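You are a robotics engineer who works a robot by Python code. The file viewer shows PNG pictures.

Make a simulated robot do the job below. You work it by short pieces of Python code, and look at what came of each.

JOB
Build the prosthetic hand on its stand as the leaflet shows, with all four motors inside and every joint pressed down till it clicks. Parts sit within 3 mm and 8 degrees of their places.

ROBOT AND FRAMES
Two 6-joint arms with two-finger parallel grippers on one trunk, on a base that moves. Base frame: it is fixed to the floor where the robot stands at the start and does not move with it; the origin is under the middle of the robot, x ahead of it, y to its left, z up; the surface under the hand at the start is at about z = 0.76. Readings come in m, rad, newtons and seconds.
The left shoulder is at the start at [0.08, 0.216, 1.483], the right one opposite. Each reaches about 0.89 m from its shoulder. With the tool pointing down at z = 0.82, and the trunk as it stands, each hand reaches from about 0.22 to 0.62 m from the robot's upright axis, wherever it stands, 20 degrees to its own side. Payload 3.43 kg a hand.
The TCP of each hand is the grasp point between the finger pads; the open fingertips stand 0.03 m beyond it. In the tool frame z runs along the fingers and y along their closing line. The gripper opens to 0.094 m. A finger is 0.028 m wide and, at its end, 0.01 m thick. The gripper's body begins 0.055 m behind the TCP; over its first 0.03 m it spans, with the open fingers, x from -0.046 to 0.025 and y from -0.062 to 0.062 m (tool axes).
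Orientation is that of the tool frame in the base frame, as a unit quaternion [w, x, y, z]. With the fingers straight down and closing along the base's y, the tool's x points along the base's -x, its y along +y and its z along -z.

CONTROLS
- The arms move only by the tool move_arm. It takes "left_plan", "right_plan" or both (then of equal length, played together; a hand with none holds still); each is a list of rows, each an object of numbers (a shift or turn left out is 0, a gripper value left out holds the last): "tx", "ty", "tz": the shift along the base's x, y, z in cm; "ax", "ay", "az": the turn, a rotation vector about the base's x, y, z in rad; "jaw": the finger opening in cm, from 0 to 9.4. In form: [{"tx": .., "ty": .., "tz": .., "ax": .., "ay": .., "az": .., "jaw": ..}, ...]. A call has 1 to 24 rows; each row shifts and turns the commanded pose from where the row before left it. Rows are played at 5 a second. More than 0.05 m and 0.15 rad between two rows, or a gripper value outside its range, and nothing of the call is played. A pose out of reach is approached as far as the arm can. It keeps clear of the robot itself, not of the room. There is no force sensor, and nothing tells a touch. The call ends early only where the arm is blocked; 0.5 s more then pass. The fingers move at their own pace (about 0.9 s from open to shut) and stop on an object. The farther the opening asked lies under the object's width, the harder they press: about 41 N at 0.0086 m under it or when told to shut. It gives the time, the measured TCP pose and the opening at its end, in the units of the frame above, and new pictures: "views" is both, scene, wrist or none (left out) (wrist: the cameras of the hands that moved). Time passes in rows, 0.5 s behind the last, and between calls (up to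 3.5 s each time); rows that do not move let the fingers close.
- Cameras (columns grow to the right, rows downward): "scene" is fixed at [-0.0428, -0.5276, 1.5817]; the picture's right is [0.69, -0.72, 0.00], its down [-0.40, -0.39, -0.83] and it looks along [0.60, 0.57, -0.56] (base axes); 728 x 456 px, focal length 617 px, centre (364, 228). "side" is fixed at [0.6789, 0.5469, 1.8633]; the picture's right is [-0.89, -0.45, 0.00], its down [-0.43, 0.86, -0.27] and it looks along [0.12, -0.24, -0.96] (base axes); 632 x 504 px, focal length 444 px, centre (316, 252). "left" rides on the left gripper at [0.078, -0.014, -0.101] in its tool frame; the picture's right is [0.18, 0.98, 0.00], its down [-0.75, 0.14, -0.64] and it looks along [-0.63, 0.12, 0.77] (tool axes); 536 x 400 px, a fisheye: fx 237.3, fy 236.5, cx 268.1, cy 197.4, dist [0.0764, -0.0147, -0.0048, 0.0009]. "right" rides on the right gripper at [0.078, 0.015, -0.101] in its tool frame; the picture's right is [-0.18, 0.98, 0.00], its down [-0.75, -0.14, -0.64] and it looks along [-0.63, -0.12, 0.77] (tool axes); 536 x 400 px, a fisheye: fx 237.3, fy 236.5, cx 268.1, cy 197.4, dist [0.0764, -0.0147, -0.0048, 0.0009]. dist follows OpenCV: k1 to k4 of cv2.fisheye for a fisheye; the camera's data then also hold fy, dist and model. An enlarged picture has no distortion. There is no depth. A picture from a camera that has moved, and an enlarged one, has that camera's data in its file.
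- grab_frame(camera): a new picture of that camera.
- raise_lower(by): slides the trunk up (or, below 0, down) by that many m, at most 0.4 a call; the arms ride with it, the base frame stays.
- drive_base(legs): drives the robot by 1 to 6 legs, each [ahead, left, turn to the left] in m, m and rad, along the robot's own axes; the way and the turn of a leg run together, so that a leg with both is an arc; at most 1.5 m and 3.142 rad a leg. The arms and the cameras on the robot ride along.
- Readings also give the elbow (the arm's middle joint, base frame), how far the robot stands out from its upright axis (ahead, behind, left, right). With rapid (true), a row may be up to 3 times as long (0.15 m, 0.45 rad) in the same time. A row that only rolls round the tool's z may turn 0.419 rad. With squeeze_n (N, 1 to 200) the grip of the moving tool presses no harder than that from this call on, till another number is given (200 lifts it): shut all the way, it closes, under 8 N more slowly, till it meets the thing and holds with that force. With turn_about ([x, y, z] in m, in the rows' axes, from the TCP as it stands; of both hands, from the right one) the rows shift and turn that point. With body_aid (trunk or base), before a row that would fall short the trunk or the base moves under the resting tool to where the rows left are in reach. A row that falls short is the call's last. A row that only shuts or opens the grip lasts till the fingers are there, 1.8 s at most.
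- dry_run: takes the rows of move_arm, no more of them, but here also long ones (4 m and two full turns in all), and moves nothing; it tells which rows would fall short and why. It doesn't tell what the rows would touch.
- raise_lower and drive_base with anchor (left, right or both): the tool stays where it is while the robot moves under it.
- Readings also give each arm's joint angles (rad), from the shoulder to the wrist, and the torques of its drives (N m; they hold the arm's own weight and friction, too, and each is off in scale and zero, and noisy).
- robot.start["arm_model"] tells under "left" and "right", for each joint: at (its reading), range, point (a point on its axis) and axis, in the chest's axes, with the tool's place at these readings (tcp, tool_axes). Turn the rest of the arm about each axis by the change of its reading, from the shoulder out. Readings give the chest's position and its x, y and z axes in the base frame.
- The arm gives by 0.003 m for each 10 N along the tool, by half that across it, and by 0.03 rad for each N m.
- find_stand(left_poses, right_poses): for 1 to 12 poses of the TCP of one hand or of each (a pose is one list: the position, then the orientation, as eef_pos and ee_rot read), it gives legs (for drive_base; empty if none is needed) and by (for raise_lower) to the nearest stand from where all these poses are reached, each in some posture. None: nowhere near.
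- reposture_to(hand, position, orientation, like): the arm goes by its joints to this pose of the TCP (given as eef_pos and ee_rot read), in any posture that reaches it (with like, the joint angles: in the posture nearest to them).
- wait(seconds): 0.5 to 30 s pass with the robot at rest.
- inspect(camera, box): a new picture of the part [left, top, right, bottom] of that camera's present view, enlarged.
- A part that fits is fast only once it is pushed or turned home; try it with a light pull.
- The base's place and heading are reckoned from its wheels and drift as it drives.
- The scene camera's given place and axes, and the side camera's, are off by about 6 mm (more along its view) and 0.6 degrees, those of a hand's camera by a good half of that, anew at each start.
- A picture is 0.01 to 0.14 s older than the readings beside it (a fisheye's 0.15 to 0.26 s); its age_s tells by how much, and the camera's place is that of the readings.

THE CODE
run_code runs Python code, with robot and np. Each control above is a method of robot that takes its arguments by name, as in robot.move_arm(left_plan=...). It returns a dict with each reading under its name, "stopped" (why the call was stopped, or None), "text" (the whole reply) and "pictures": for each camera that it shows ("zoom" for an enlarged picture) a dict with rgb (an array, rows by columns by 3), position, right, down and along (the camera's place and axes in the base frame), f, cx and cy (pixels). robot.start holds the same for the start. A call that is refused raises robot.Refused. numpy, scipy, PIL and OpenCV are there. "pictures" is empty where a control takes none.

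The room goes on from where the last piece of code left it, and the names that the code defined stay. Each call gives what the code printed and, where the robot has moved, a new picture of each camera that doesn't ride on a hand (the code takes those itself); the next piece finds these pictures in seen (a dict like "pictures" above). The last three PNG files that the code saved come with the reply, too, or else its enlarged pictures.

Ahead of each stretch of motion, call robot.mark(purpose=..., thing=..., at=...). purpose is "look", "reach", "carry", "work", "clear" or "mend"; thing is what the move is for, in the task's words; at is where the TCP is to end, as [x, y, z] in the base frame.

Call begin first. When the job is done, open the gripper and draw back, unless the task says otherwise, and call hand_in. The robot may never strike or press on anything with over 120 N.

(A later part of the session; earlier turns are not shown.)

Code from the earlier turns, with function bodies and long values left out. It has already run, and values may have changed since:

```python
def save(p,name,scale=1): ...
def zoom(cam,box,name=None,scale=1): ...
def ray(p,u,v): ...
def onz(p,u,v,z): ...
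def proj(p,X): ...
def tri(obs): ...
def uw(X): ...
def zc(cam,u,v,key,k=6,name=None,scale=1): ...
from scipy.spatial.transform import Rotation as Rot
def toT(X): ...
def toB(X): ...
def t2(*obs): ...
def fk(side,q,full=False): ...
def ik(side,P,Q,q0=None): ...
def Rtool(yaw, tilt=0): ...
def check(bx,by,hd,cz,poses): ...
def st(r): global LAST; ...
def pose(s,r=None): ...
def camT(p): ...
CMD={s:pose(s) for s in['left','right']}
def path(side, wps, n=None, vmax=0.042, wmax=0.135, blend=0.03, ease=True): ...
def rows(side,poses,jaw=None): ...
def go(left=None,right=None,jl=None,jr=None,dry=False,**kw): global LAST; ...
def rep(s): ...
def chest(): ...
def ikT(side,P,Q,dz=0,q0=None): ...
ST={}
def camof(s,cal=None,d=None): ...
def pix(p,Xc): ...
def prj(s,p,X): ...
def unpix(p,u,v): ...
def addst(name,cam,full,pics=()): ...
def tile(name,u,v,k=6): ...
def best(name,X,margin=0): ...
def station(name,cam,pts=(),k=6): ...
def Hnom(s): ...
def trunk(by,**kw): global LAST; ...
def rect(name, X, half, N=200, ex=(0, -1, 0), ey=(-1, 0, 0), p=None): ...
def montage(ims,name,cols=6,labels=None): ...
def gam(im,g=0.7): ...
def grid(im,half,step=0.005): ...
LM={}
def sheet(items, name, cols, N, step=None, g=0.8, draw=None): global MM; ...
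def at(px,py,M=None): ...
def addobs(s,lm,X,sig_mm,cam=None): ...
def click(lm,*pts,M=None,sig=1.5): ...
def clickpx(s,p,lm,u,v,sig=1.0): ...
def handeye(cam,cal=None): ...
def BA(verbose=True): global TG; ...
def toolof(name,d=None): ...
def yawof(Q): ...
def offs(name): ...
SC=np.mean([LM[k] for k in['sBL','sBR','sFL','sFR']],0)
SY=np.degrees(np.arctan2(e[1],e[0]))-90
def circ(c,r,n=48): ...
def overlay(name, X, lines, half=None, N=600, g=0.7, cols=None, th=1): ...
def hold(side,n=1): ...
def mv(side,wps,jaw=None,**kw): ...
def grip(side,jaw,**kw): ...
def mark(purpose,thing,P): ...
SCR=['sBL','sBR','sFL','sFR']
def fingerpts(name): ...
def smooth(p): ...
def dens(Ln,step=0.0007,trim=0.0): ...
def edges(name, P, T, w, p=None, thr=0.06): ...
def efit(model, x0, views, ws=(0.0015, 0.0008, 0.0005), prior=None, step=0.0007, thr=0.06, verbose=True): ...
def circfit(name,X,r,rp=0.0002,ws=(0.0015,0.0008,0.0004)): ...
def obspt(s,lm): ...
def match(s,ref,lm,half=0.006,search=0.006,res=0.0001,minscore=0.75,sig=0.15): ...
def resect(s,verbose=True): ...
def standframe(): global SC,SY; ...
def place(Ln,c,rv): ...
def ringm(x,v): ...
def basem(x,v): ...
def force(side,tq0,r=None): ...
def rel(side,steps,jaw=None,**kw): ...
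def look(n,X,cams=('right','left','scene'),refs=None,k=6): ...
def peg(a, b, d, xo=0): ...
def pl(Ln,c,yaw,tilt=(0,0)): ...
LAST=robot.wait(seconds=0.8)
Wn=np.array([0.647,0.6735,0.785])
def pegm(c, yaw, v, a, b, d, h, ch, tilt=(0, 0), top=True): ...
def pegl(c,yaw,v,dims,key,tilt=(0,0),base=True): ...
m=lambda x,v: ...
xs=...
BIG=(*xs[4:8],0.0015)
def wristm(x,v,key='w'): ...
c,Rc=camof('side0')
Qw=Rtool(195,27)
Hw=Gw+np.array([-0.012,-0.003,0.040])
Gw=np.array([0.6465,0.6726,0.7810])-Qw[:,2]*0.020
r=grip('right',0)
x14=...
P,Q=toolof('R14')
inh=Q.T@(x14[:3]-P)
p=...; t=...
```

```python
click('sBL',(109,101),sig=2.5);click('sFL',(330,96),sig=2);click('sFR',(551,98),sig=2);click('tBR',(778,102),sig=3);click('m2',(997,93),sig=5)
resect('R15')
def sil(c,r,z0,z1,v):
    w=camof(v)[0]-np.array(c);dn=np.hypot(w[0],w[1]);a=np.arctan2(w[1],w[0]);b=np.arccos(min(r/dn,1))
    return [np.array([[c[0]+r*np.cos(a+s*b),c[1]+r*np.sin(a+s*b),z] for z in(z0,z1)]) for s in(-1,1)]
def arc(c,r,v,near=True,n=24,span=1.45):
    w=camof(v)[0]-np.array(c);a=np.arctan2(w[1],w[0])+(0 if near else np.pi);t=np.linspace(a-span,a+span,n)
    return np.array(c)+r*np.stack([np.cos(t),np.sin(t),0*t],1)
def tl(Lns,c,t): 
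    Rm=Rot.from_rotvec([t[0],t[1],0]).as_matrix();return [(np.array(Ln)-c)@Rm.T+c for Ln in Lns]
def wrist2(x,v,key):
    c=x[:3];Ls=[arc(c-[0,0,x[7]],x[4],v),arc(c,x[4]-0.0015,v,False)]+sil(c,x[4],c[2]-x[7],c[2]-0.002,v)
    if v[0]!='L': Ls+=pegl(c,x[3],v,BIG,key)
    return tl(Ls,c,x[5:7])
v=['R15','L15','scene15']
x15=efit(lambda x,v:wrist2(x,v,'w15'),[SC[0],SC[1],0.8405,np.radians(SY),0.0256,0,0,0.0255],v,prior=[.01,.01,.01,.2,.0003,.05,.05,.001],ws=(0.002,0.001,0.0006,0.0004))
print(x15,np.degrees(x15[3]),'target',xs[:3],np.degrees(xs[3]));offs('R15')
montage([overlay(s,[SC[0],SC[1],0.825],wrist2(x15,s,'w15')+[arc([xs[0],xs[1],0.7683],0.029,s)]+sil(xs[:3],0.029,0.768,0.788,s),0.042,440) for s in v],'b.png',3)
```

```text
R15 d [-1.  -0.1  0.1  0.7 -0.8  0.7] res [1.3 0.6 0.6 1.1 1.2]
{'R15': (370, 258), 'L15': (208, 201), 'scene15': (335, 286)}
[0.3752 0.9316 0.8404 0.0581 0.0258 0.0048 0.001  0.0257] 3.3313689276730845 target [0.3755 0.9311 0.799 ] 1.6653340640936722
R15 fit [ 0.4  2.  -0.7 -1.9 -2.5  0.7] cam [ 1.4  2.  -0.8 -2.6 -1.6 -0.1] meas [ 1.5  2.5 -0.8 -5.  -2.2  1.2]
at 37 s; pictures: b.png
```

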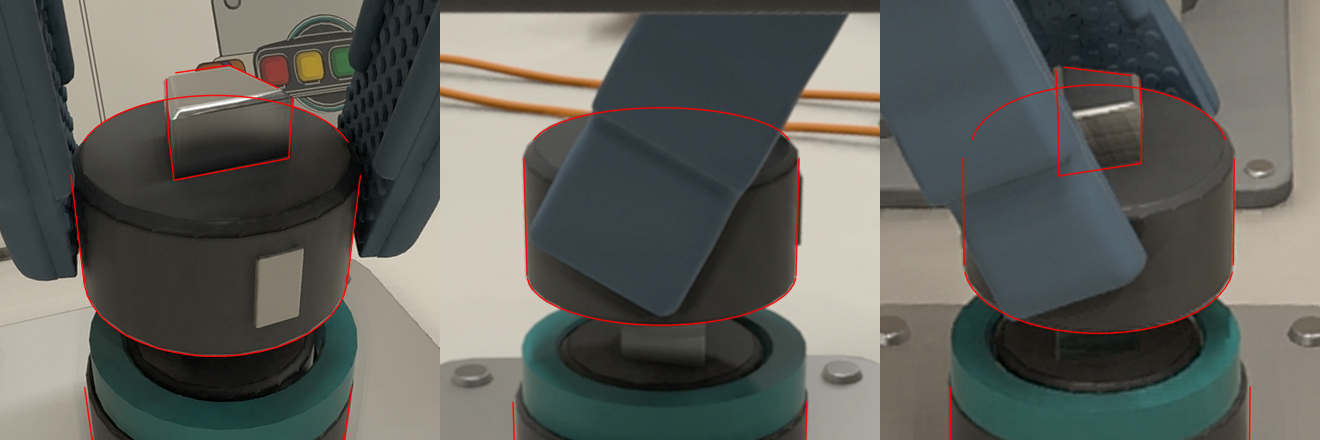

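```python
def corr(side,Ppart,dP,dyaw=0,tilt=(0,0)):
    P,Q=CMD[side];Rm=(Rot.from_rotvec([tilt[0],tilt[1],0])*Rot.from_euler('z',dyaw)).as_matrix()
    return Ppart+Rm@(P-Ppart)+np.array(dP),Rm@Q
def down(side,PQ,dzs,jaw=None,**kw):
    P,Q=PQ;return go(**{side:[(P+[0,0,-dz/1000],Q) for dz in dzs],'j'+side[0]:jaw},**kw)
TQ0=np.array(LAST['right_joint torques'])
PQ=corr('right',x15[:3],[0.3755-x15[0],0.9309-x15[1],0],xs[3]-x15[3]-0.002)
mark('carry','wrist',PQ[0]-[0,0,0.0157])
down('right',PQ,[1,3,6,9.5,13,15.7,15.7]);print('F',force('right',TQ0))
REF=dict(right='R15',left='L5',scene='scene5')
v=look(16,[[SC[0],SC[1],0.82],[SC[0],SC[1],0.80]],refs=REF)
x16=efit(lambda x,v:wrist2(x,v,'w16'),[SC[0],SC[1],0.8255,np.radians(SY),0.0258,0,0,0.0257],v,prior=[.01,.01,.01,.2,.0001,.05,.05,.0002],ws=(0.002,0.001,0.0006,0.0004));print(x16,np.degrees(x16[3]));offs('R16')
montage([overlay(s,[SC[0],SC[1],0.81],[],0.038,440) for s in v],'b.png',3)
```

```text
t 38.4 n 7 stopped None chest z 1.3626 {"right joints allow a turn about the tool's z of": [1.92, -4.014]}
  right cmd [0.3648 0.9317 0.8386] meas-cmd mm [ 0.7  2.3 -0. ] rot mrad [-1.2 -0.7  1.7] open 0.0507 tq [0.84, 10.69, -0.92, 6.28, -0.86, 0.28, -0.1]
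F [-3.   1.2  1.8]
R16 d [-0.7 -0.8  2.4 -0.9 -0.9  0. ] res [0.6 0.8 0.4]
L16 d [ 0.8  0.3 -1.   1.5 -1.3  0.6] res [0.3 0.6]
scene16 d [-0.   0.   0.   0.1  0.1  0. ] res [0.2 0.2 0.2]
{'R16': (371, 249), 'L16': (218, 214), 'scene16': (314, 252)}
[0.3756 0.9305 0.8265 0.0121 0.0257 0.0059 0.0104 0.0259] 0.6931406897664772
R16 fit [ 0.7  1.5  1.1 -1.3  0.2 -0.9] cam [ 1.3  2.3 -1.4 -0.4  1.2 -0.9] meas [ 0.7  2.3 -0.  -1.2 -0.7  1.7]
at 38 s; pictures: scene, side, b.png
```

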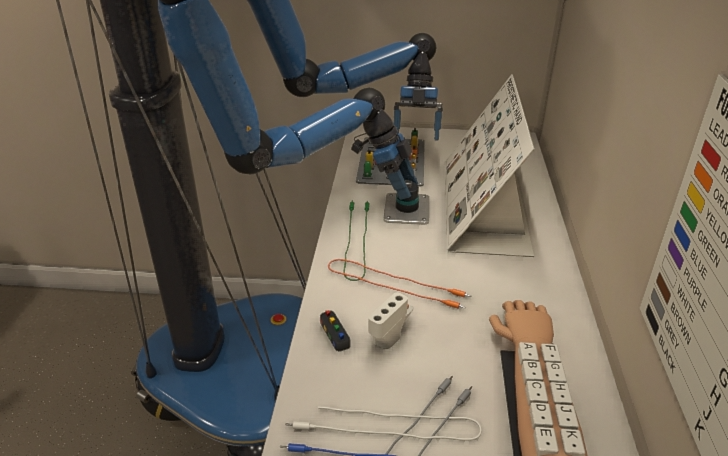

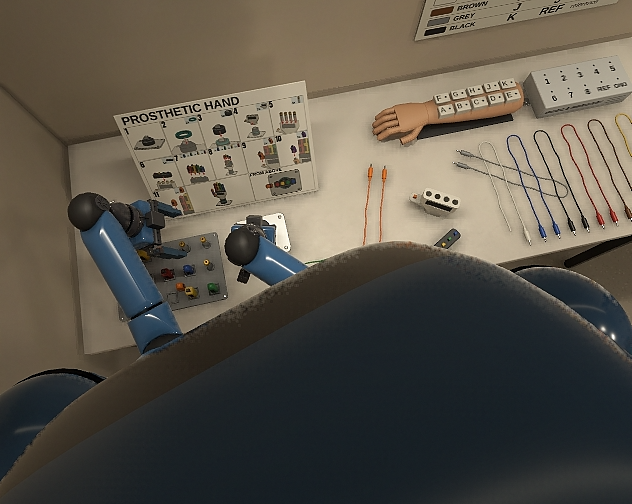

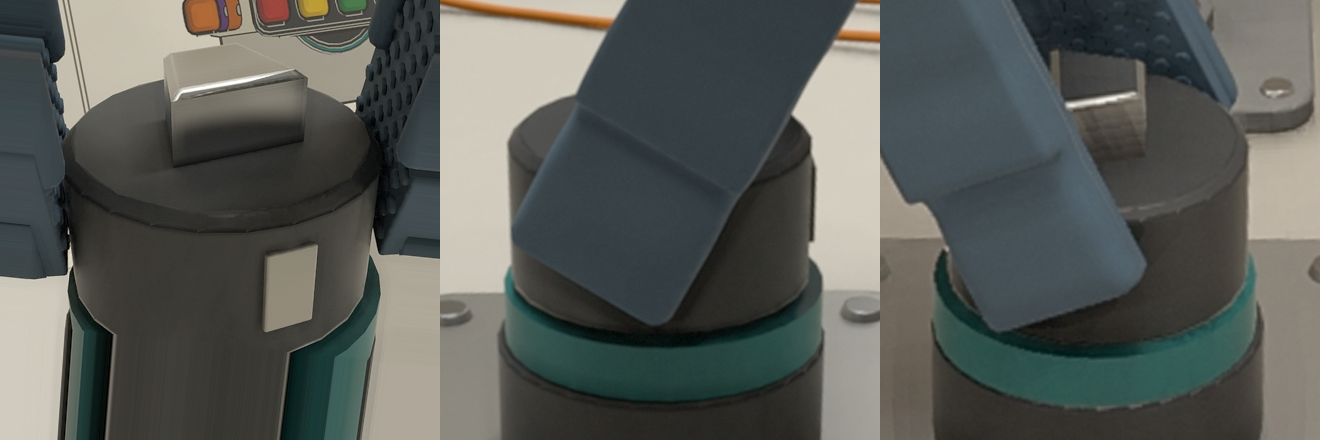

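```python
P0,Q0=CMD['right'];hz=Q0[:,2]*[1,1,0];hz/=np.linalg.norm(hz)
mark('work','wrist',P0-[0,0,0.009])
go(right=[(P0+np.array([0,0,-d/1000])+hz*0.2*max(d-1.5,0)/1000,Q0) for d in(3,6,9,9,9)]);print('F',force('right',TQ0))
v=look(17,[[SC[0],SC[1],0.82],[SC[0],SC[1],0.80]],refs=REF)
x17=efit(lambda x,v:wrist2(x,v,'w17'),[SC[0],SC[1],0.8252,np.radians(SY),0.0258,0,0,0.0257],v,prior=[.01,.01,.01,.2,.0001,.05,.05,.0002],ws=(0.002,0.001,0.0006,0.0004));print(x17,np.degrees(x17[3]));offs('R17')
go(right=[(P0+np.array([0,0,d/1000]),Q0) for d in(-2,1.5,1.5,1.5)]);print('F',force('right',TQ0))
v2=look(18,[[SC[0],SC[1],0.82],[SC[0],SC[1],0.80]],refs=REF)
x18=efit(lambda x,v:wrist2(x,v,'w18'),[SC[0],SC[1],0.8262,np.radians(SY),0.0258,0,0,0.0257],v2,prior=[.01,.01,.01,.2,.0001,.05,.05,.0002],ws=(0.002,0.001,0.0006,0.0004));print(x18,np.degrees(x18[3]));offs('R18')
montage([overlay(s,[SC[0],SC[1],0.81],[],0.034,360) for s in v+v2],'b.png',3)
```

```text
t 39.5 n 5 stopped None chest z 1.3625 {"right joints allow a turn about the tool's z of": [1.92, -4.014]}
  right cmd [0.3662 0.9313 0.8296] meas-cmd mm [-1.   2.9  8.6] rot mrad [-2.9 -7.9  0.7] open 0.0507 tq [-0.08, 4.82, -0.88, 0.24, 1.06, 0.54, -0.02]
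F [-6.2 -3.8 21.2]
R17 d [-1.4 -0.4 -0.1 -0.3  0.1  0.3] res [0.4 0.8 0.2]
L17 d [ 0.6  0.3  0.  -0.9 -1.8 -0.3] res [0.2 0.6 0.7]
scene17 d [-0.   0.   0.   0.1  0.1  0. ] res [0.2 0.3 0.2]
{'R17': (355, 230), 'L17': (222, 184), 'scene17': (308, 269)}
[ 0.3751  0.9311  0.8252  0.0483  0.0259 -0.0021  0.0103  0.0255] 2.7656171703478982
R17 fit [-1.1  2.1  8.5 -2.4 -8.4 -2.3] cam [ 0.2  2.5  8.6 -2.1 -8.4 -2.6] meas [-1.   2.9  8.6 -2.9 -7.9  0.7]
t 40.4 n 4 stopped None chest z 1.362 {"right joints allow a turn about the tool's z of": [1.92, -4.014]}
  right cmd [0.3648 0.9317 0.8401] meas-cmd mm [ 0.6  2.5 -1.9] rot mrad [-2.6 -1.1 -0.3] open 0.0507 tq [0.58, 13.1, -1.05, 8.23, -1.12, 0.64, -0.14]
F [-3.   0.4 -3.1]
R18 d [-0.1 -1.2  0.1 -0.5 -0.6 -0.1] res [0.5 0.7 0.3]
L18 d [ 0.9 -0.4  0.2  0.1 -0.8 -0.5] res [0.8 0.7 0.2]
scene18 d [-0.   0.   0.   0.1  0.1  0. ] res [0.2 0.3 0.2]
{'R18': (357, 292), 'L18': (205, 196), 'scene18': (317, 257)}
[ 0.3752  0.9311  0.8252  0.0547  0.0257 -0.0065  0.0084  0.0257] 3.1350637964790993
R18 fit [ 0.5  1.8 -2.  -1.9 -2.5 -2.3] cam [ 0.5  3.  -2.1 -1.4 -1.8 -2.2] meas [ 0.6  2.5 -1.9 -2.6 -1.1 -0.3]
at 40 s; pictures: scene, side, b.png
```

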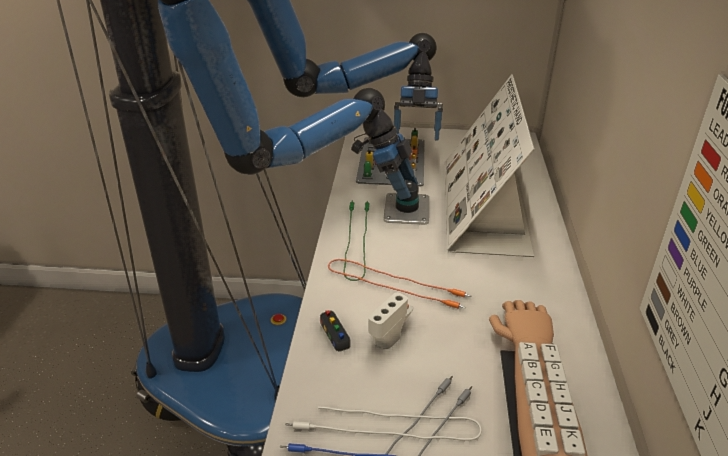

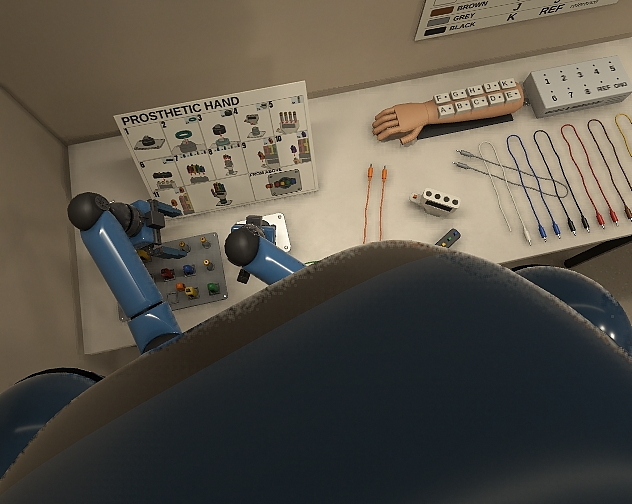

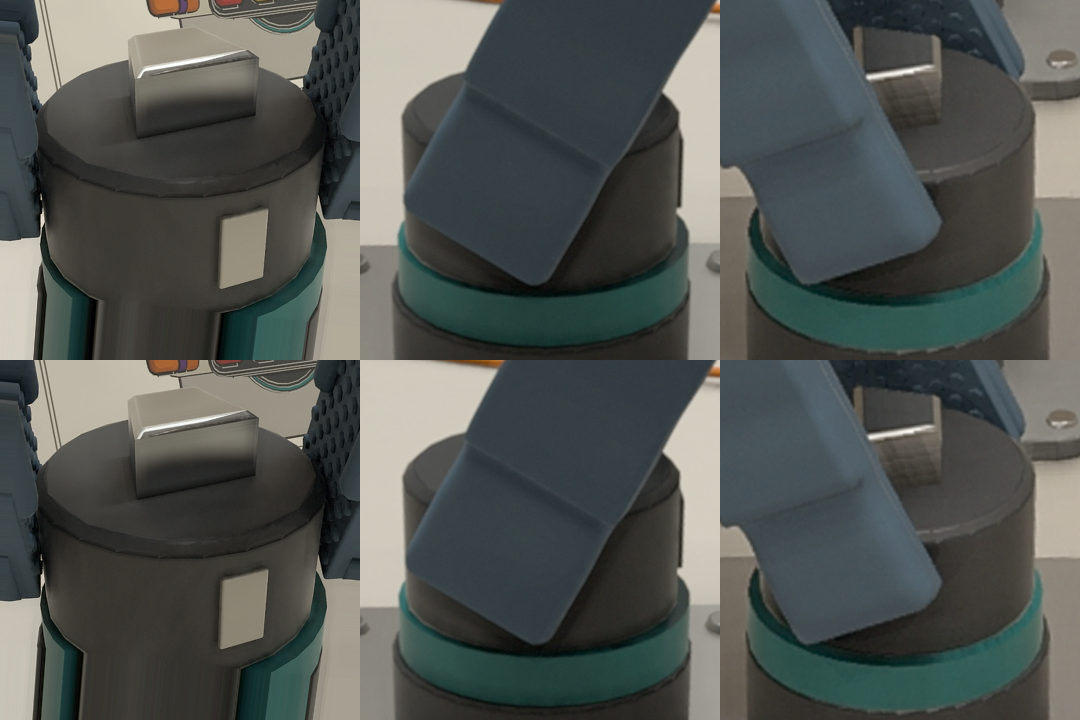

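```python
PC=np.mean([LM['h%d'%k] for k in(1,2,3,4)],0);e=LM['h1']-LM['h4'];PY=np.degrees(np.arctan2(e[1],e[0]))-90;print(PC,PY,np.linalg.norm(e)/3)
P0,Q0=CMD['right'];mark('clear','wrist',P0+[0,0,0.05])
go(right=[(P0+[0,0,-0.0015],Q0)],jr=6.8);grip('right',6.8) if LAST['right_opening']<0.06 else None
Qp=Rtool(270+PY);Hp=np.array([PC[0]-0.002,PC[1]-0.001,0.885])
mark('reach','palm',Hp-[0,0,0.043])
p=path('right',[(P0+[-0.015,0,0.052],None),([0.36,0.53,0.90],Qp),(Hp,Qp)],blend=0.035);p+=[p[-1]]
t=robot.dry_run(right_plan=rows('right',p))['text'];print(t,len(p))
if 'every row' in t:
    go(right=p,jr=[6.8,6.8,6.8,6.8,5.2])
    station('R19','right',[LM['h%d'%k] for k in(1,2,3,4)]);station('R19','right',[PC-[0,0,0.04],[0.265,0.478,0.785]],k=3.5)
    station('scene19','scene',[PC-[0,0,0.04],[SC[0],SC[1],0.80]]);station('side19','side',[[SC[0],SC[1],0.80]]);station('L19','left',[[SC[0],SC[1],0.815],[SC[0],SC[1],0.78]])
    save(ST['R19']['full'],'a.png',1.6)
    ex=Rot.from_euler('z',PY,degrees=True).apply([0,-1,0]);ey=Rot.from_euler('z',PY,degrees=True).apply([-1,0,0])
    sheet([(s,[PC[0],PC[1],0.76],0.045,ex,ey) for s in['side0','scene1','R2','R3']],'b.png',4,340,step=0.01,g=1)
```

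```text
[0.3649 0.4737 0.8355] -30.490073351956028 0.022508609931983
t 41.2 n 1 stopped None chest z 1.3623 {"right joints allow a turn about the tool's z of": [1.92, -4.014]}
  right cmd [0.3648 0.9317 0.8386] meas-cmd mm [ 1.8  1.8 -0. ] rot mrad [-5.   0.1 -0.9] open 0.0678 tq [0.06, 10.89, -0.9, 6.49, -0.3, 0.18, -0.07]
every row is in reach 16
t 44.7 n 16 stopped None chest z 1.3622 {"right joints allow a turn about the tool's z of": [4.363, -1.396]}
  right cmd [0.3629 0.4727 0.885 ] meas-cmd mm [ 1.6  1.8 -0.3] rot mrad [-1.1 -1.6 -2.1] open 0.0515 tq [-0.61, 10.65, -1.05, 6.17, 0.1, -0.08, -0.04]
at 45 s; pictures: scene, side, a.png, b.png
```

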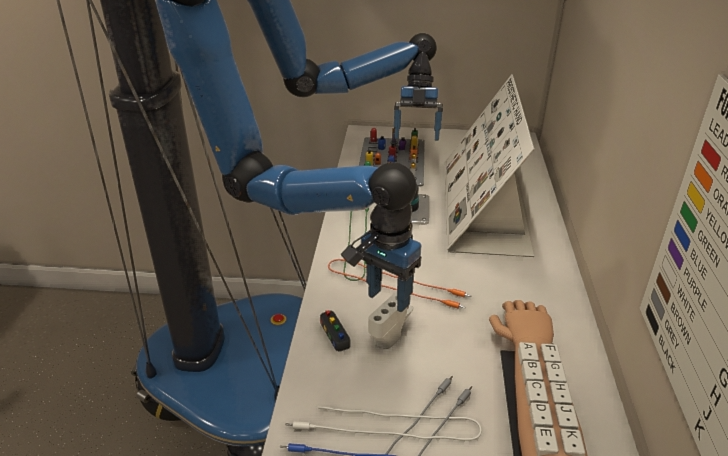

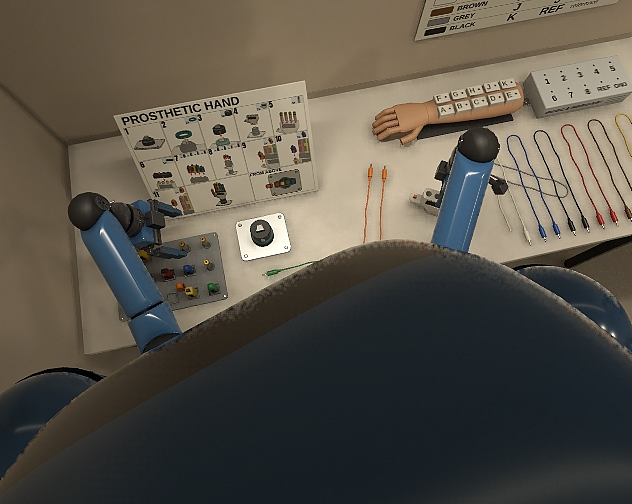

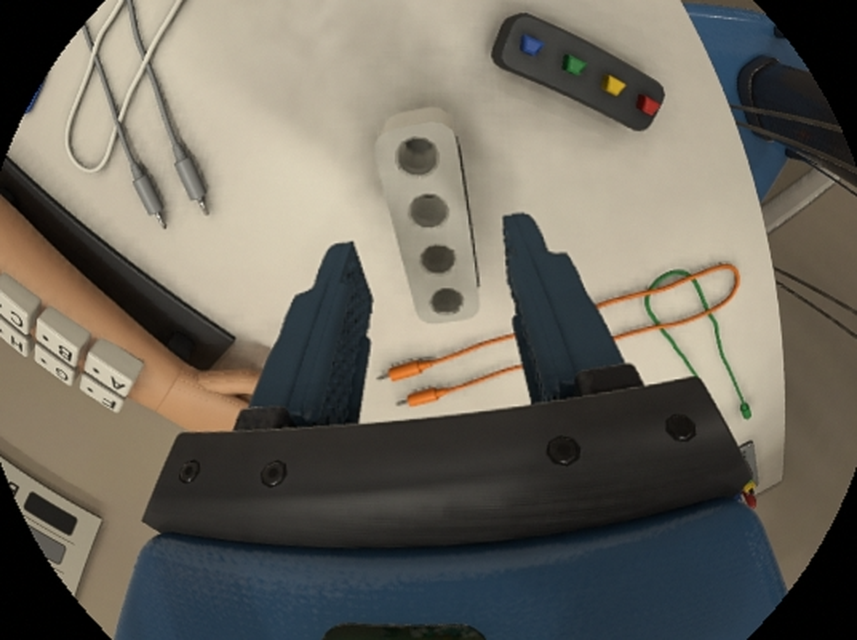

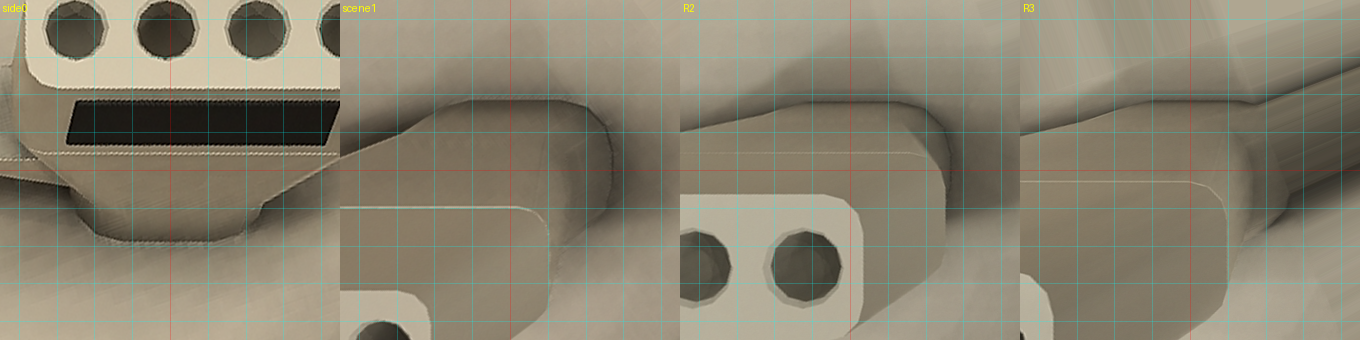

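```python
HY=np.array([1.5,0.5,-0.5,-1.5])*0.0225
def poly(c,r,n=12,ph=0):
    t=np.linspace(0,2*np.pi,n+1)+ph;return np.array(c)+r*np.stack([np.cos(t),np.sin(t),0*t],1)
def rrect(w,l,r,n=5):
    o=[]
    for k,(sx,sy) in enumerate([(1,1),(-1,1),(-1,-1),(1,-1)]):
        t=np.linspace(0,np.pi/2,n)+k*np.pi/2;o.append(np.stack([sx*(w/2-r)+r*np.cos(t),sy*(l/2-r)+r*np.sin(t),0*t],1))
    o=np.concatenate(o);return np.r_[o,o[:1]]
def palmm(x,v):
    # x: centre of top, yaw, tilt x, tilt y, hole r, chamfer depth, thickness, length
    Ls=[poly([0,y,-x[7]],x[6]) for y in HY]+[rrect(x[8],x[9],0.008)]
    return [pl(Ln,x[:3],x[3],x[4:6]) for Ln in Ls]
xp=efit(palmm,[*PC,np.radians(PY),0,0,0.007,0.001,0.030,0.097],['side0','scene1','R2'],prior=[.002,.002,.002,.05,.0001,.0001,.001,.001,.003,.003],ws=(0.001,0.0006,0.0004));print(xp,np.degrees(xp[3]))
xp19=efit(palmm,xp,['R19'],prior=[.004,.004,.003,.05,.002,.002,.0002,.0002,.0003,.0003],ws=(0.002,0.001,0.0006,0.0004),thr=0.04);print(xp19,np.degrees(xp19[3]));offs('R19')
montage([overlay('side0',PC,palmm(xp,'side0'),0.055,440,g=1.2),overlay('R19',PC,palmm(xp19,'R19'),0.055,440,g=1.2),overlay('R19',LM['h4'],palmm(xp19,'R19'),0.02,440,g=1.2)],'a.png',3)
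sheet([(s,[0.268,0.481,0.787],0.05) for s in['side0','scene1','R19']],'b.png',3,440,step=0.01,g=0.7)
```

```text
{'side0': (512, 505), 'scene1': (518, 513), 'R2': (494, 486)}
[ 0.3647  0.4738  0.8361 -0.5317  0.     -0.      0.0072  0.001   0.03    0.0929] -30.46547328024625
{'R19': (559, 547)}
[ 0.3656  0.4743  0.836  -0.5319 -0.0006  0.0001  0.0072  0.001   0.03    0.0919] -30.47496960957416
R19 fit [ 2.5  1.  -0.1 -2.6 -1.6 -3.5] cam [ 2.5  1.  -0.1 -2.6 -1.6 -3.5] meas [ 1.6  1.8 -0.3 -1.1 -1.6 -2.1]
at 45 s; pictures: a.png, b.png
```

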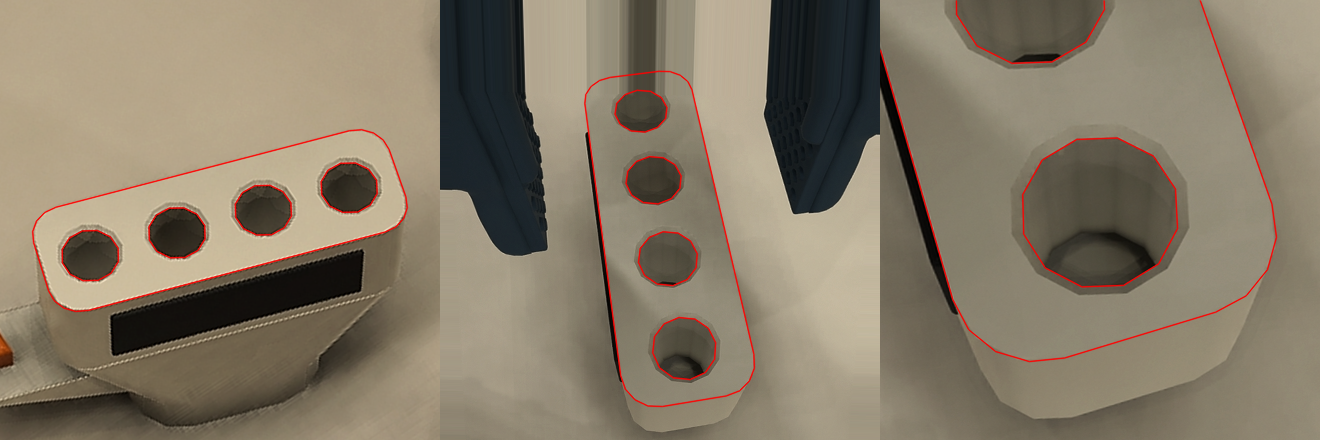

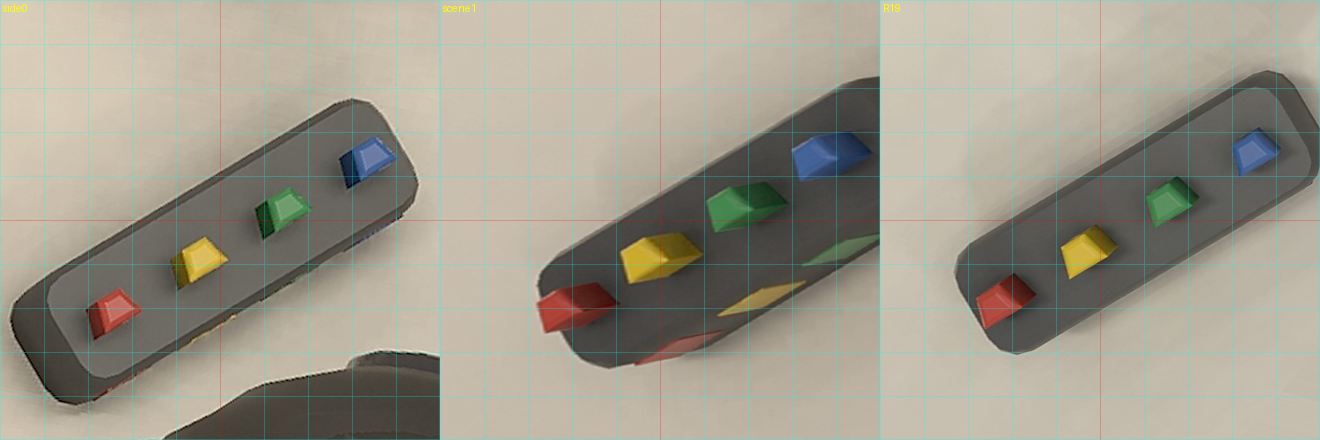

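```python
Gp=np.array([0.3631,0.4733,0.8412])
mark('reach','palm',Gp)
mv('right',[(Gp,Rot.from_euler('z',0.002).as_matrix()@Qp)],vmax=0.02,jaw=4.8)
r=grip('right',0)
station('R20','right',[PC+[0,0,0.0]],k=2.6);station('R20','right',[LM['h1'],LM['h4']])
xp20=efit(palmm,xp19,['R20'],prior=[.004,.004,.003,.05,.01,.01,.0001,.0001,.0001,.0003],ws=(0.002,0.001,0.0006,0.0004),thr=0.04);print(xp20,np.degrees(xp20[3]));offs('R20')
P,Q=toolof('R20');inh=Q.T@(xp20[:3]-P);print('in hand',inh,yawof(Q)-np.degrees(xp20[3]))
if 0.026<r['right_opening']<0.034:
    Qs=Rtool(270+SY+0.5)
    Hs=np.array([SC[0],SC[1],0.918])-Qs@inh-[0.002,0.001,0]
    mark('carry','palm',Hs)
    trunk(0.135)
    p=path('right',[([Hs[0],Hs[1]-0.01,0.955],Qs),(Hs,None)],blend=0.03);p+=[p[-1]]
    go(right=p)
    Tp=np.array([SC[0],SC[1],0.918])
    station('R21','right',[Tp],k=2.6)
    v=look(21,[[SC[0],SC[1],0.835],[SC[0],SC[1],0.90],Tp+[0,0.034,0],Tp-[0,0.034,0]],refs=dict(right='R5',left='L2',scene='scene5'))
    montage([overlay(s,[SC[0],SC[1],0.85],[],0.065,440) for s in v],'b.png',3);save(ST['R21']['full'],'a.png',1.6)
```

```text
t 46.0 n 4 stopped None chest z 1.3622 {"right joints allow a turn about the tool's z of": [4.363, -1.396]}
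  right cmd [0.3631 0.4733 0.8412] meas-cmd mm [0.4 1.4 0. ] rot mrad [-2.8 -0.5  5.9] open 0.0479 tq [-0.32, 9.99, -0.97, 6.48, 0.18, -0.18, -0.06]
t 47.3 n 1 stopped None chest z 1.3622 {"right joints allow a turn about the tool's z of": [4.363, -1.396]}
  right cmd [0.3631 0.4733 0.8412] meas-cmd mm [0.4 1.4 0.5] rot mrad [-5.6 -1.   5.9] open 0.0334 tq [-0.29, 9.93, -1.09, 6.2, 0.22, -0.07, -0.06]
{'R20': (549, 488)}
[ 0.365   0.4753  0.8367 -0.5297  0.0001  0.0059  0.0072  0.001   0.03    0.092 ] -30.35165389221844
R20 fit [ 2.   2.5 -0.6 -2.9  0.9  2.8] cam [ 2.   2.5 -0.6 -2.9  0.9  2.8] meas [ 0.4  1.4  0.5 -5.6 -1.   5.9]
in hand [ 0.0005 -0.0001  0.0039] 270.1351729004625
t 49.5 None chest 1.3622 1.4974
  left cmd [0.385 1.13  1.023] meas-cmd mm [ 1.5  2.  -2.2] rot mrad [-1.  -0.6  5.6] open 0.0939 tq [-0.97, 14.67, -1.91, 7.99, 0.59, -0.03, -0.18]
  right cmd [0.3631 0.4733 0.9762] meas-cmd mm [ 1.2  2.7 -2.2] rot mrad [-4.4  0.6  5.9] open 0.0335 tq [-0.32, 11.02, -0.96, 6.97, 0.19, -0.29, -0.08]
t 52.7 n 15 stopped None chest z 1.4974 {"right joints allow a turn about the tool's z of": [3.84, -1.92]}
  right cmd [0.3733 0.9302 0.9219] meas-cmd mm [ 1.6  1.3 -0.1] rot mrad [ 3.2 -3.2  0. ] open 0.0335 tq [0.17, 13.34, -0.92, 7.05, 0.26, -0.31, -0.09]
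R21 d [-0.1  0.1  0.1  0.1  0.1  0.8] res [0.4 0.4]
L21 d [ 0.7  0.5  1.8 -0.2 -0.8 -0.4] res [1.6 1.  0.9 2.2]
scene21 d [ 0.   0.   0.   0.1 -0.   0.1] res [0.  0.4 0.3]
at 53 s; pictures: scene, side, b.png, a.png
```

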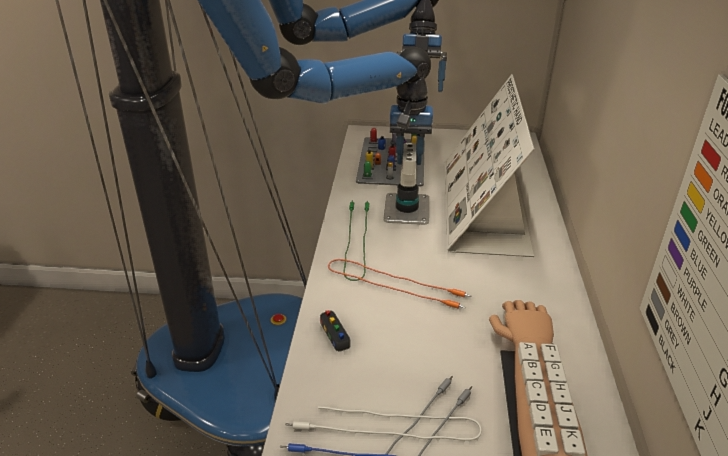

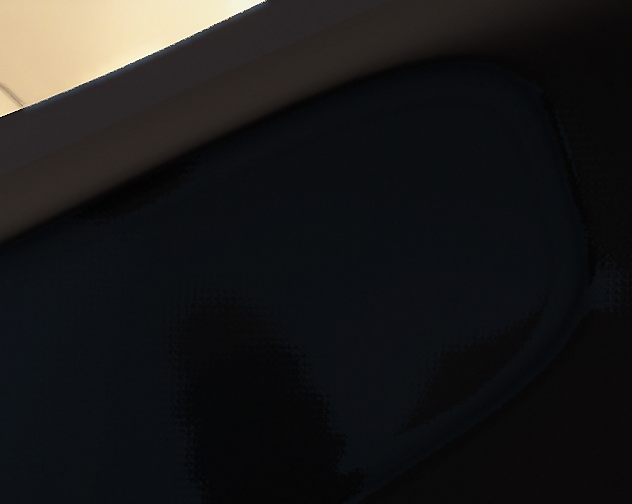

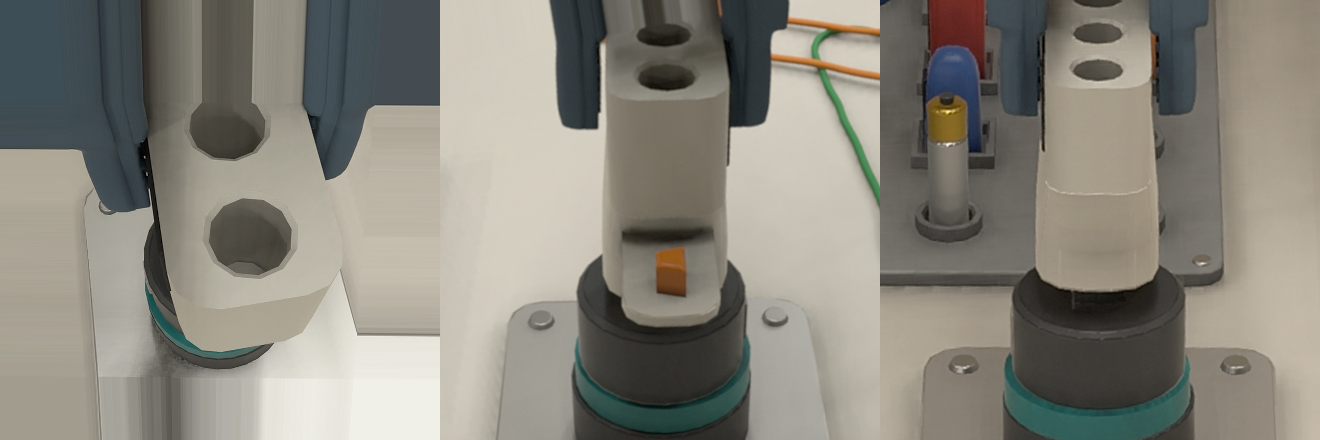

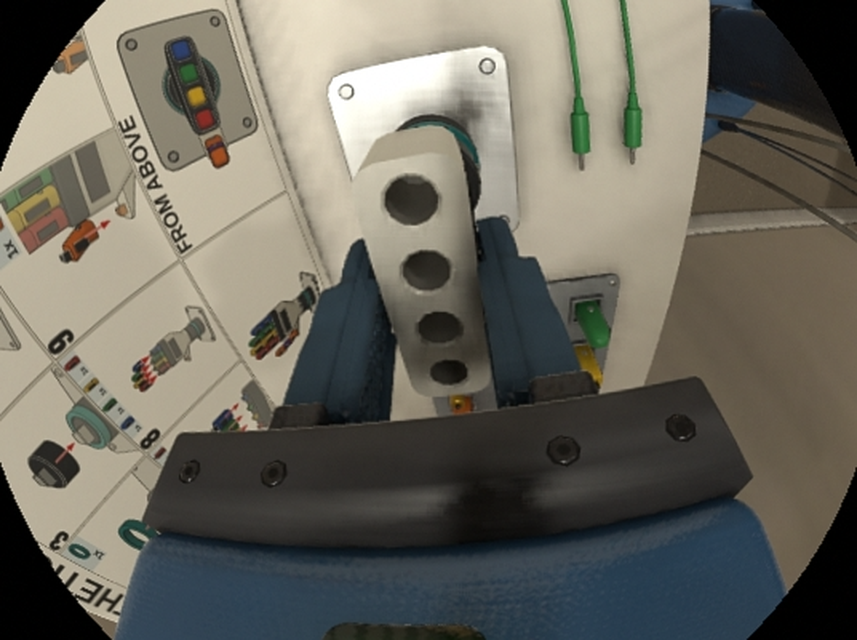

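```python
for s,ref in[('side19','side0'),('L19','L5'),('scene19','scene5')]:
    [match(s,ref,k,minscore=0.8) for k in SCR];resect(s)
xk=efit(lambda x,v:wrist2(x,v,'w19')+(pegl(x[:3],x[3],v,BIG,'w19') if v[0]=='L' else []),[SC[0],SC[1],0.8252,np.radians(SY),0.0258,0,0,0.0257],['side19','L19'],prior=[.01,.01,.0005,.2,.0002,.003,.003,.0003],ws=(0.0012,0.0006,0.0004));print('wrist',xk,np.degrees(xk[3]))
def palm2(x,v):
    Ls=palmm(x,v)
    if v.startswith('scene'):
        F=rrect(0.0372,0.054,0.016,6)[11:23]-[0,0,0.076];Ls.append(pl(F,x[:3],x[3],x[4:6]))
    return Ls
v=['R21','L21','scene21']
x0=xp20.copy();x0[:6]=[SC[0],SC[1],0.918,np.radians(SY+0.3),0,0];x0[9]=0.0925
xp21=efit(palm2,x0,v,prior=[.004,.004,.003,.05,.01,.01,.0001,.0001,.0001,.0003],ws=(0.002,0.001,0.0006,0.0004),thr=0.04);print(xp21,np.degrees(xp21[3]));offs('R21')
foot=pl([[0,0,-0.076]],xp21[:3],xp21[3],xp21[4:6])[0];print('foot',foot,'target',xk[:3])
montage([overlay(s,X,palm2(xp21,s),h,400,g=1.1) for s,X,h in[('R21',xp21[:3],0.05),('L21',xp21[:3],0.04),('scene21',xp21[:3]-[0,0,0.05],0.06)]]+[overlay(s,xk[:3],pegl(xk[:3],xk[3],s,BIG,'w19'),0.03,400,g=0.6) for s in['side19','L19']],'a.png',3)
```

```text
side19 d [ 0.1 -0.  -0.1 -0.2 -0.1  0.2] res [1.9 1.  0.9 1.2]
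L19 d [ 0.6 -0.4  0.5 -0.1 -0.6 -0.2] res [0.8 0.6]
scene19 d [-0.   0.   0.   0.1  0.   0. ] res [0.]
{'side19': (357, 269), 'L19': (393, 377)}
wrist [ 0.3751  0.9308  0.8249  0.0675  0.0257 -0.007   0.0031  0.0257] 3.868340521262556
{'R21': (516, 318), 'L21': (554, 503), 'scene21': (617, 524)}
[ 0.3748  0.9308  0.9178  0.0343  0.0008 -0.001   0.007   0.0006  0.0299  0.091 ] 1.9628750152882857
R21 fit [ 1.6  1.9 -1.2  3.4 -3.6 -2. ] cam [ 1.8  1.8 -1.4  3.3 -3.6 -2.8] meas [ 1.6  1.3 -0.1  3.2 -3.2  0. ]
foot [0.3749 0.9309 0.8418] target [0.3751 0.9308 0.8249]
at 53 s; pictures: a.png
```

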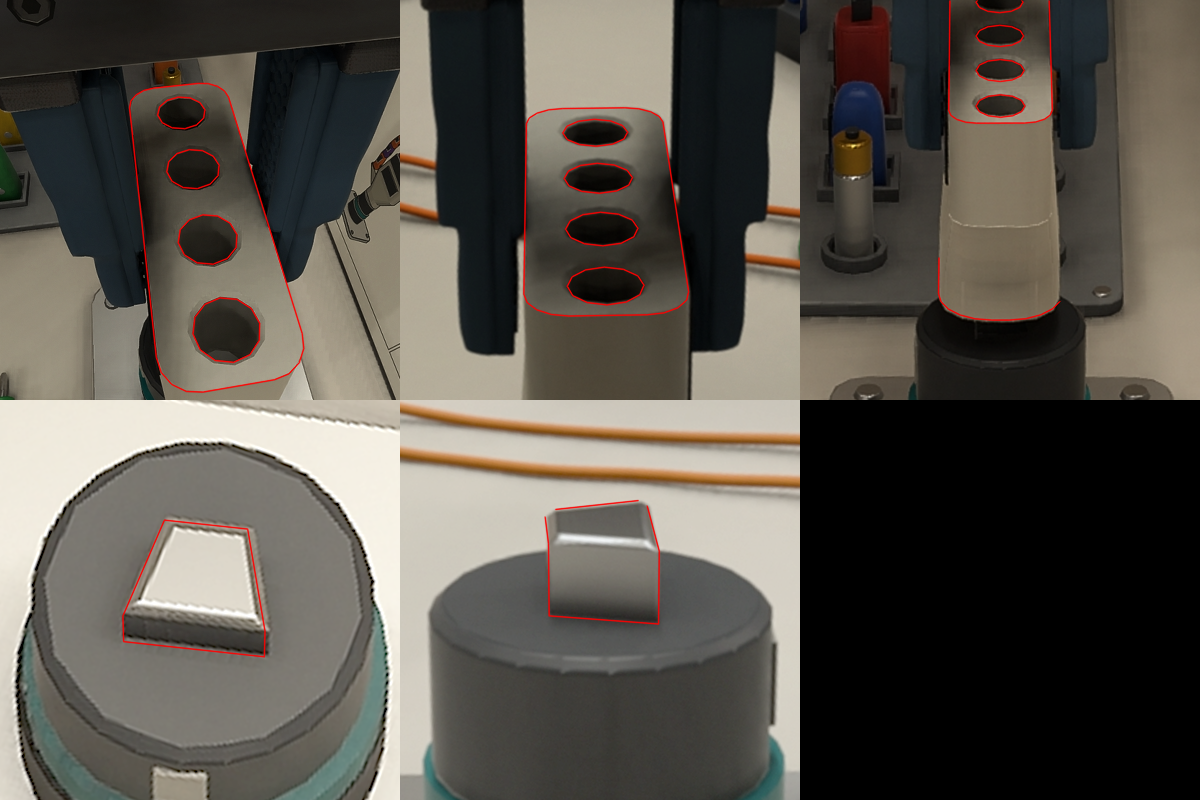

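```python
def insert(side,thing,PQ,seat,press=8.0,free=1.5,pull=2.5,maxF=6,steps=None,lean=False):
    # slide down to `free` mm above the seat, check the load, press, then pull lightly
    tq=np.array(LAST[side+'_joint torques']);e0=(pose(side)[0]-CMD[side][0])[2]*1000
    P,Q=PQ;mark('carry',thing,P-[0,0,seat/1000]);d=seat-free
    n=max(3,int(np.ceil(d/3.5)))
    down(side,PQ,[min(1,d/n)]+list(np.linspace(1,d,n+1)[1:]));F=force(side,tq);e=(pose(side)[0]-CMD[side][0])[2]*1000-e0
    print('slid: F',F,'give',round(e,1))
    if F[2]>maxF or e>3: print('STOPPED: load on the way');return False
    mark('work',thing,P-[0,0,seat/1000])
    hz=Q[:,2]*[1,1,0]*0.45
    go(**{side:[(P+(np.array([0,0,-a])+hz*max(a-seat,0))/1000,Q) for a in(seat+press*0.25,seat+press*0.65,seat+press,seat+press)]})
    print('pressed: F',force(side,tq),'give',round((pose(side)[0]-CMD[side][0])[2]*1000-e0,1))
    if pull:
        down(side,PQ,[seat+1,seat-pull,seat-pull,seat-pull]);print('pulled: F',force(side,tq),'give',round((pose(side)[0]-CMD[side][0])[2]*1000-e0,1))
    return True
PQ=corr('right',foot,[0.3752-foot[0],0.9307-foot[1],0],np.radians(0.3))
ok=insert('right','palm',PQ,16.9,pull=3)
Tp=np.array([SC[0],SC[1],0.901]);station('R22','right',[Tp],k=2.6)
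v=look(22,[[SC[0],SC[1],0.83],[SC[0],SC[1],0.885],Tp+[0,0.034,0],Tp-[0,0.034,0]],refs=dict(right='R21',left='L21',scene='scene5'))
x0=xp21.copy();x0[2]=0.9015
xp22=efit(palm2,x0,v,prior=[.004,.004,.003,.05,.01,.01,.0001,.0001,.0001,.0003],ws=(0.003,0.002,0.001,0.0006,0.0004),thr=0.04);print(xp22,np.degrees(xp22[3]));offs('R22')
montage([overlay(s,[SC[0],SC[1],0.84],[],0.045,440) for s in v[1:]],'b.png',3)
```

```text
t 54.3 n 6 stopped None chest z 1.4967 {"right joints allow a turn about the tool's z of": [4.014, -1.92]}
  right cmd [0.3737 0.93   0.9065] meas-cmd mm [1.1 1.4 0.7] rot mrad [ 1.9 -7.   3. ] open 0.0333 tq [0.08, 11.55, -0.91, 5.17, 0.49, -0.42, -0.14]
slid: F [ 0.7 -0.4  4.6] give 0.8
t 55.2 n 4 stopped None chest z 1.4981 {"right joints allow a turn about the tool's z of": [4.014, -1.92]}
  right cmd [0.3737 0.93   0.897 ] meas-cmd mm [ 1.3  1.6 10.2] rot mrad [ 0.  -6.3  1.1] open 0.0333 tq [-0.61, 6.05, -0.95, -0.28, 0.49, 0.79, -0.1]
pressed: F [-4.1 -4.5 25.7] give 10.3
t 56.1 n 4 stopped None chest z 1.4971 {"right joints allow a turn about the tool's z of": [3.84, -1.92]}
  right cmd [0.3737 0.93   0.908 ] meas-cmd mm [ 1.2  1.5 -0.7] rot mrad [ 1.9 -7.   1.1] open 0.0333 tq [0.08, 13.32, -0.79, 5.71, 0.28, -0.06, -0.16]
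pulled: F [-1.2 -1.   3.9] give -0.6
R22 d [ 0.3 -0.7 -0.3 -0.8 -0.3  0.8] res [0.4 0.6]
L22 d [ 0.8  0.6  1.6 -0.2 -0.9 -0.3] res [1.5 1.  0.9 2.3]
scene22 d [ 0.  -0.   0.   0.1  0.   0. ] res [0.  0.4 0.4]
{'R22': (517, 296), 'L22': (551, 530), 'scene22': (619, 478)}
[ 0.3755  0.93    0.904   0.0433 -0.0045 -0.0011  0.007   0.0007  0.0299  0.0911] 2.478073916493224
R22 fit [ 2.   1.3 -1.   2.2 -5.1 -0. ] cam [ 1.8  2.1 -0.7  3.  -4.7 -0.8] meas [ 1.2  1.5 -0.7  1.9 -7.   1.1]
at 56 s; pictures: scene, side, b.png
```

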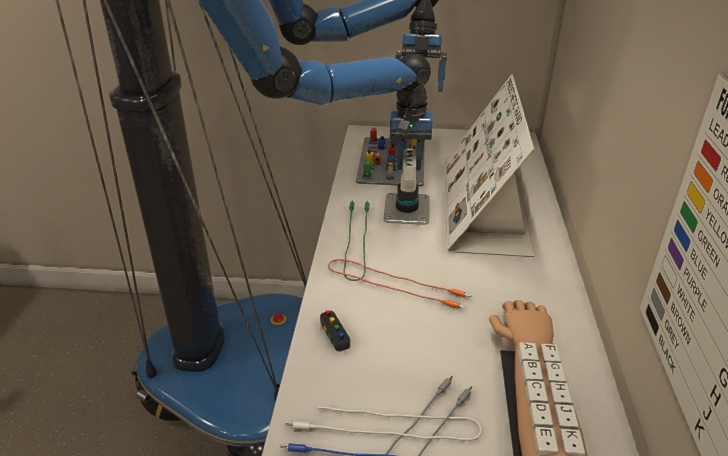

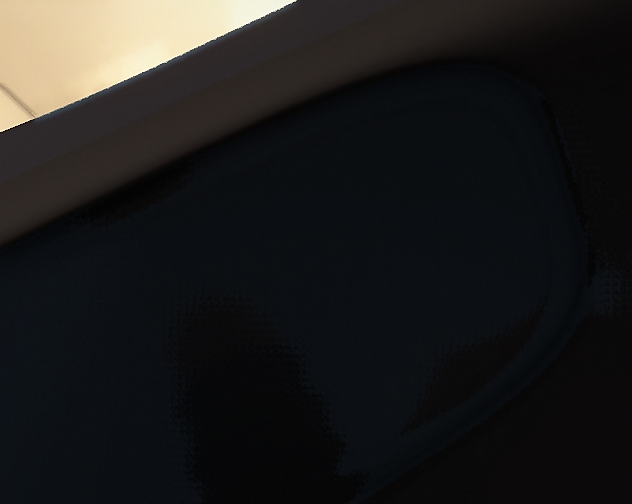

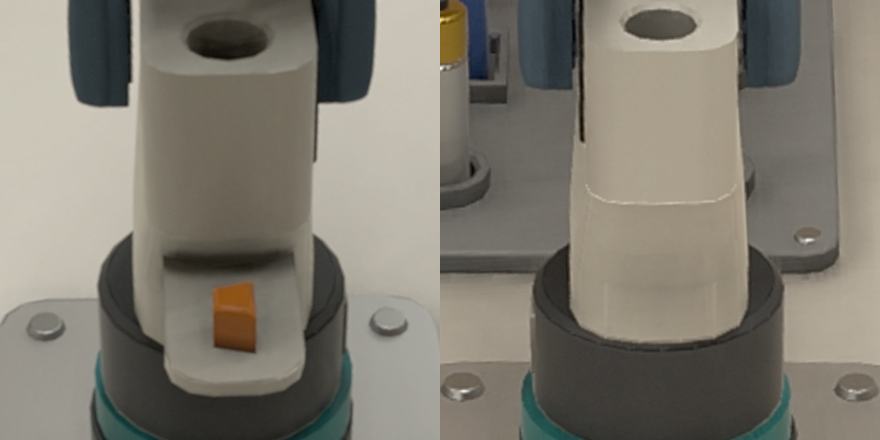

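```python
TQ0=np.array([0.17,13.34,-0.92,7.05,0.26,-0.31,-0.09])
P0,Q0=CMD['right'];mark('work','palm',P0-[0,0,0.007])
go(right=[(np.array([P0[0]+0.0003,P0[1]+0.0003,z]),Q0) for z in(0.903,0.898,0.894,0.892,0.892)]);print('F',force('right',TQ0),'z',pose('right')[0][2])
station('R23','right',[Tp],k=2.6)
v=look(23,[[SC[0],SC[1],0.83],[SC[0],SC[1],0.885],Tp+[0,0.034,0],Tp-[0,0.034,0]],refs=dict(right='R21',left='L21',scene='scene5'))
x0=xp22.copy();x0[2]=0.902
xp23=efit(palm2,x0,v,prior=[.004,.004,.003,.05,.01,.01,.0001,.0001,.0001,.0003],ws=(0.002,0.001,0.0006,0.0004),thr=0.04);print(xp23,np.degrees(xp23[3]));offs('R23')
montage([overlay(s,[SC[0],SC[1],0.84],[],0.045,440) for s in v[1:]],'b.png',3)
```

```text
t 57.2 n 5 stopped None chest z 1.4977 {"right joints allow a turn about the tool's z of": [4.014, -1.92]}
  right cmd [0.374  0.9303 0.892 ] meas-cmd mm [ 0.8  1.4 18. ] rot mrad [ 1.9 -0.6  1.1] open 0.0297 tq [-0.26, 2.42, -1.07, -3.98, 0.18, 2.19, -0.11]
F [-10.3  -7.6  42.4] z 0.91
R23 d [-1.   0.  -0.2 -0.   1.   0.6] res [0.3 0.3]
L23 d [ 1.1  0.6  1.5 -0.4 -0.8  1.5] res [1.2 1.  0.8 1.3]
scene23 d [ 0.  -0.   0.   0.1 -0.   0. ] res [0.  0.4 0.4]
{'R23': (529, 351), 'L23': (542, 447), 'scene23': (586, 388)}
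[ 0.3757  0.9301  0.904   0.044  -0.0051  0.0013  0.007   0.0007  0.0298  0.0911] 2.5182213246601823
R23 fit [ 1.8  1.5 17.3  1.8  0.7 -1.4] cam [ 2.9  1.5 17.4  1.8 -0.3 -2. ] meas [ 0.8  1.4 18.   1.9 -0.6  1.1]
at 57 s; pictures: scene, side, b.png
```

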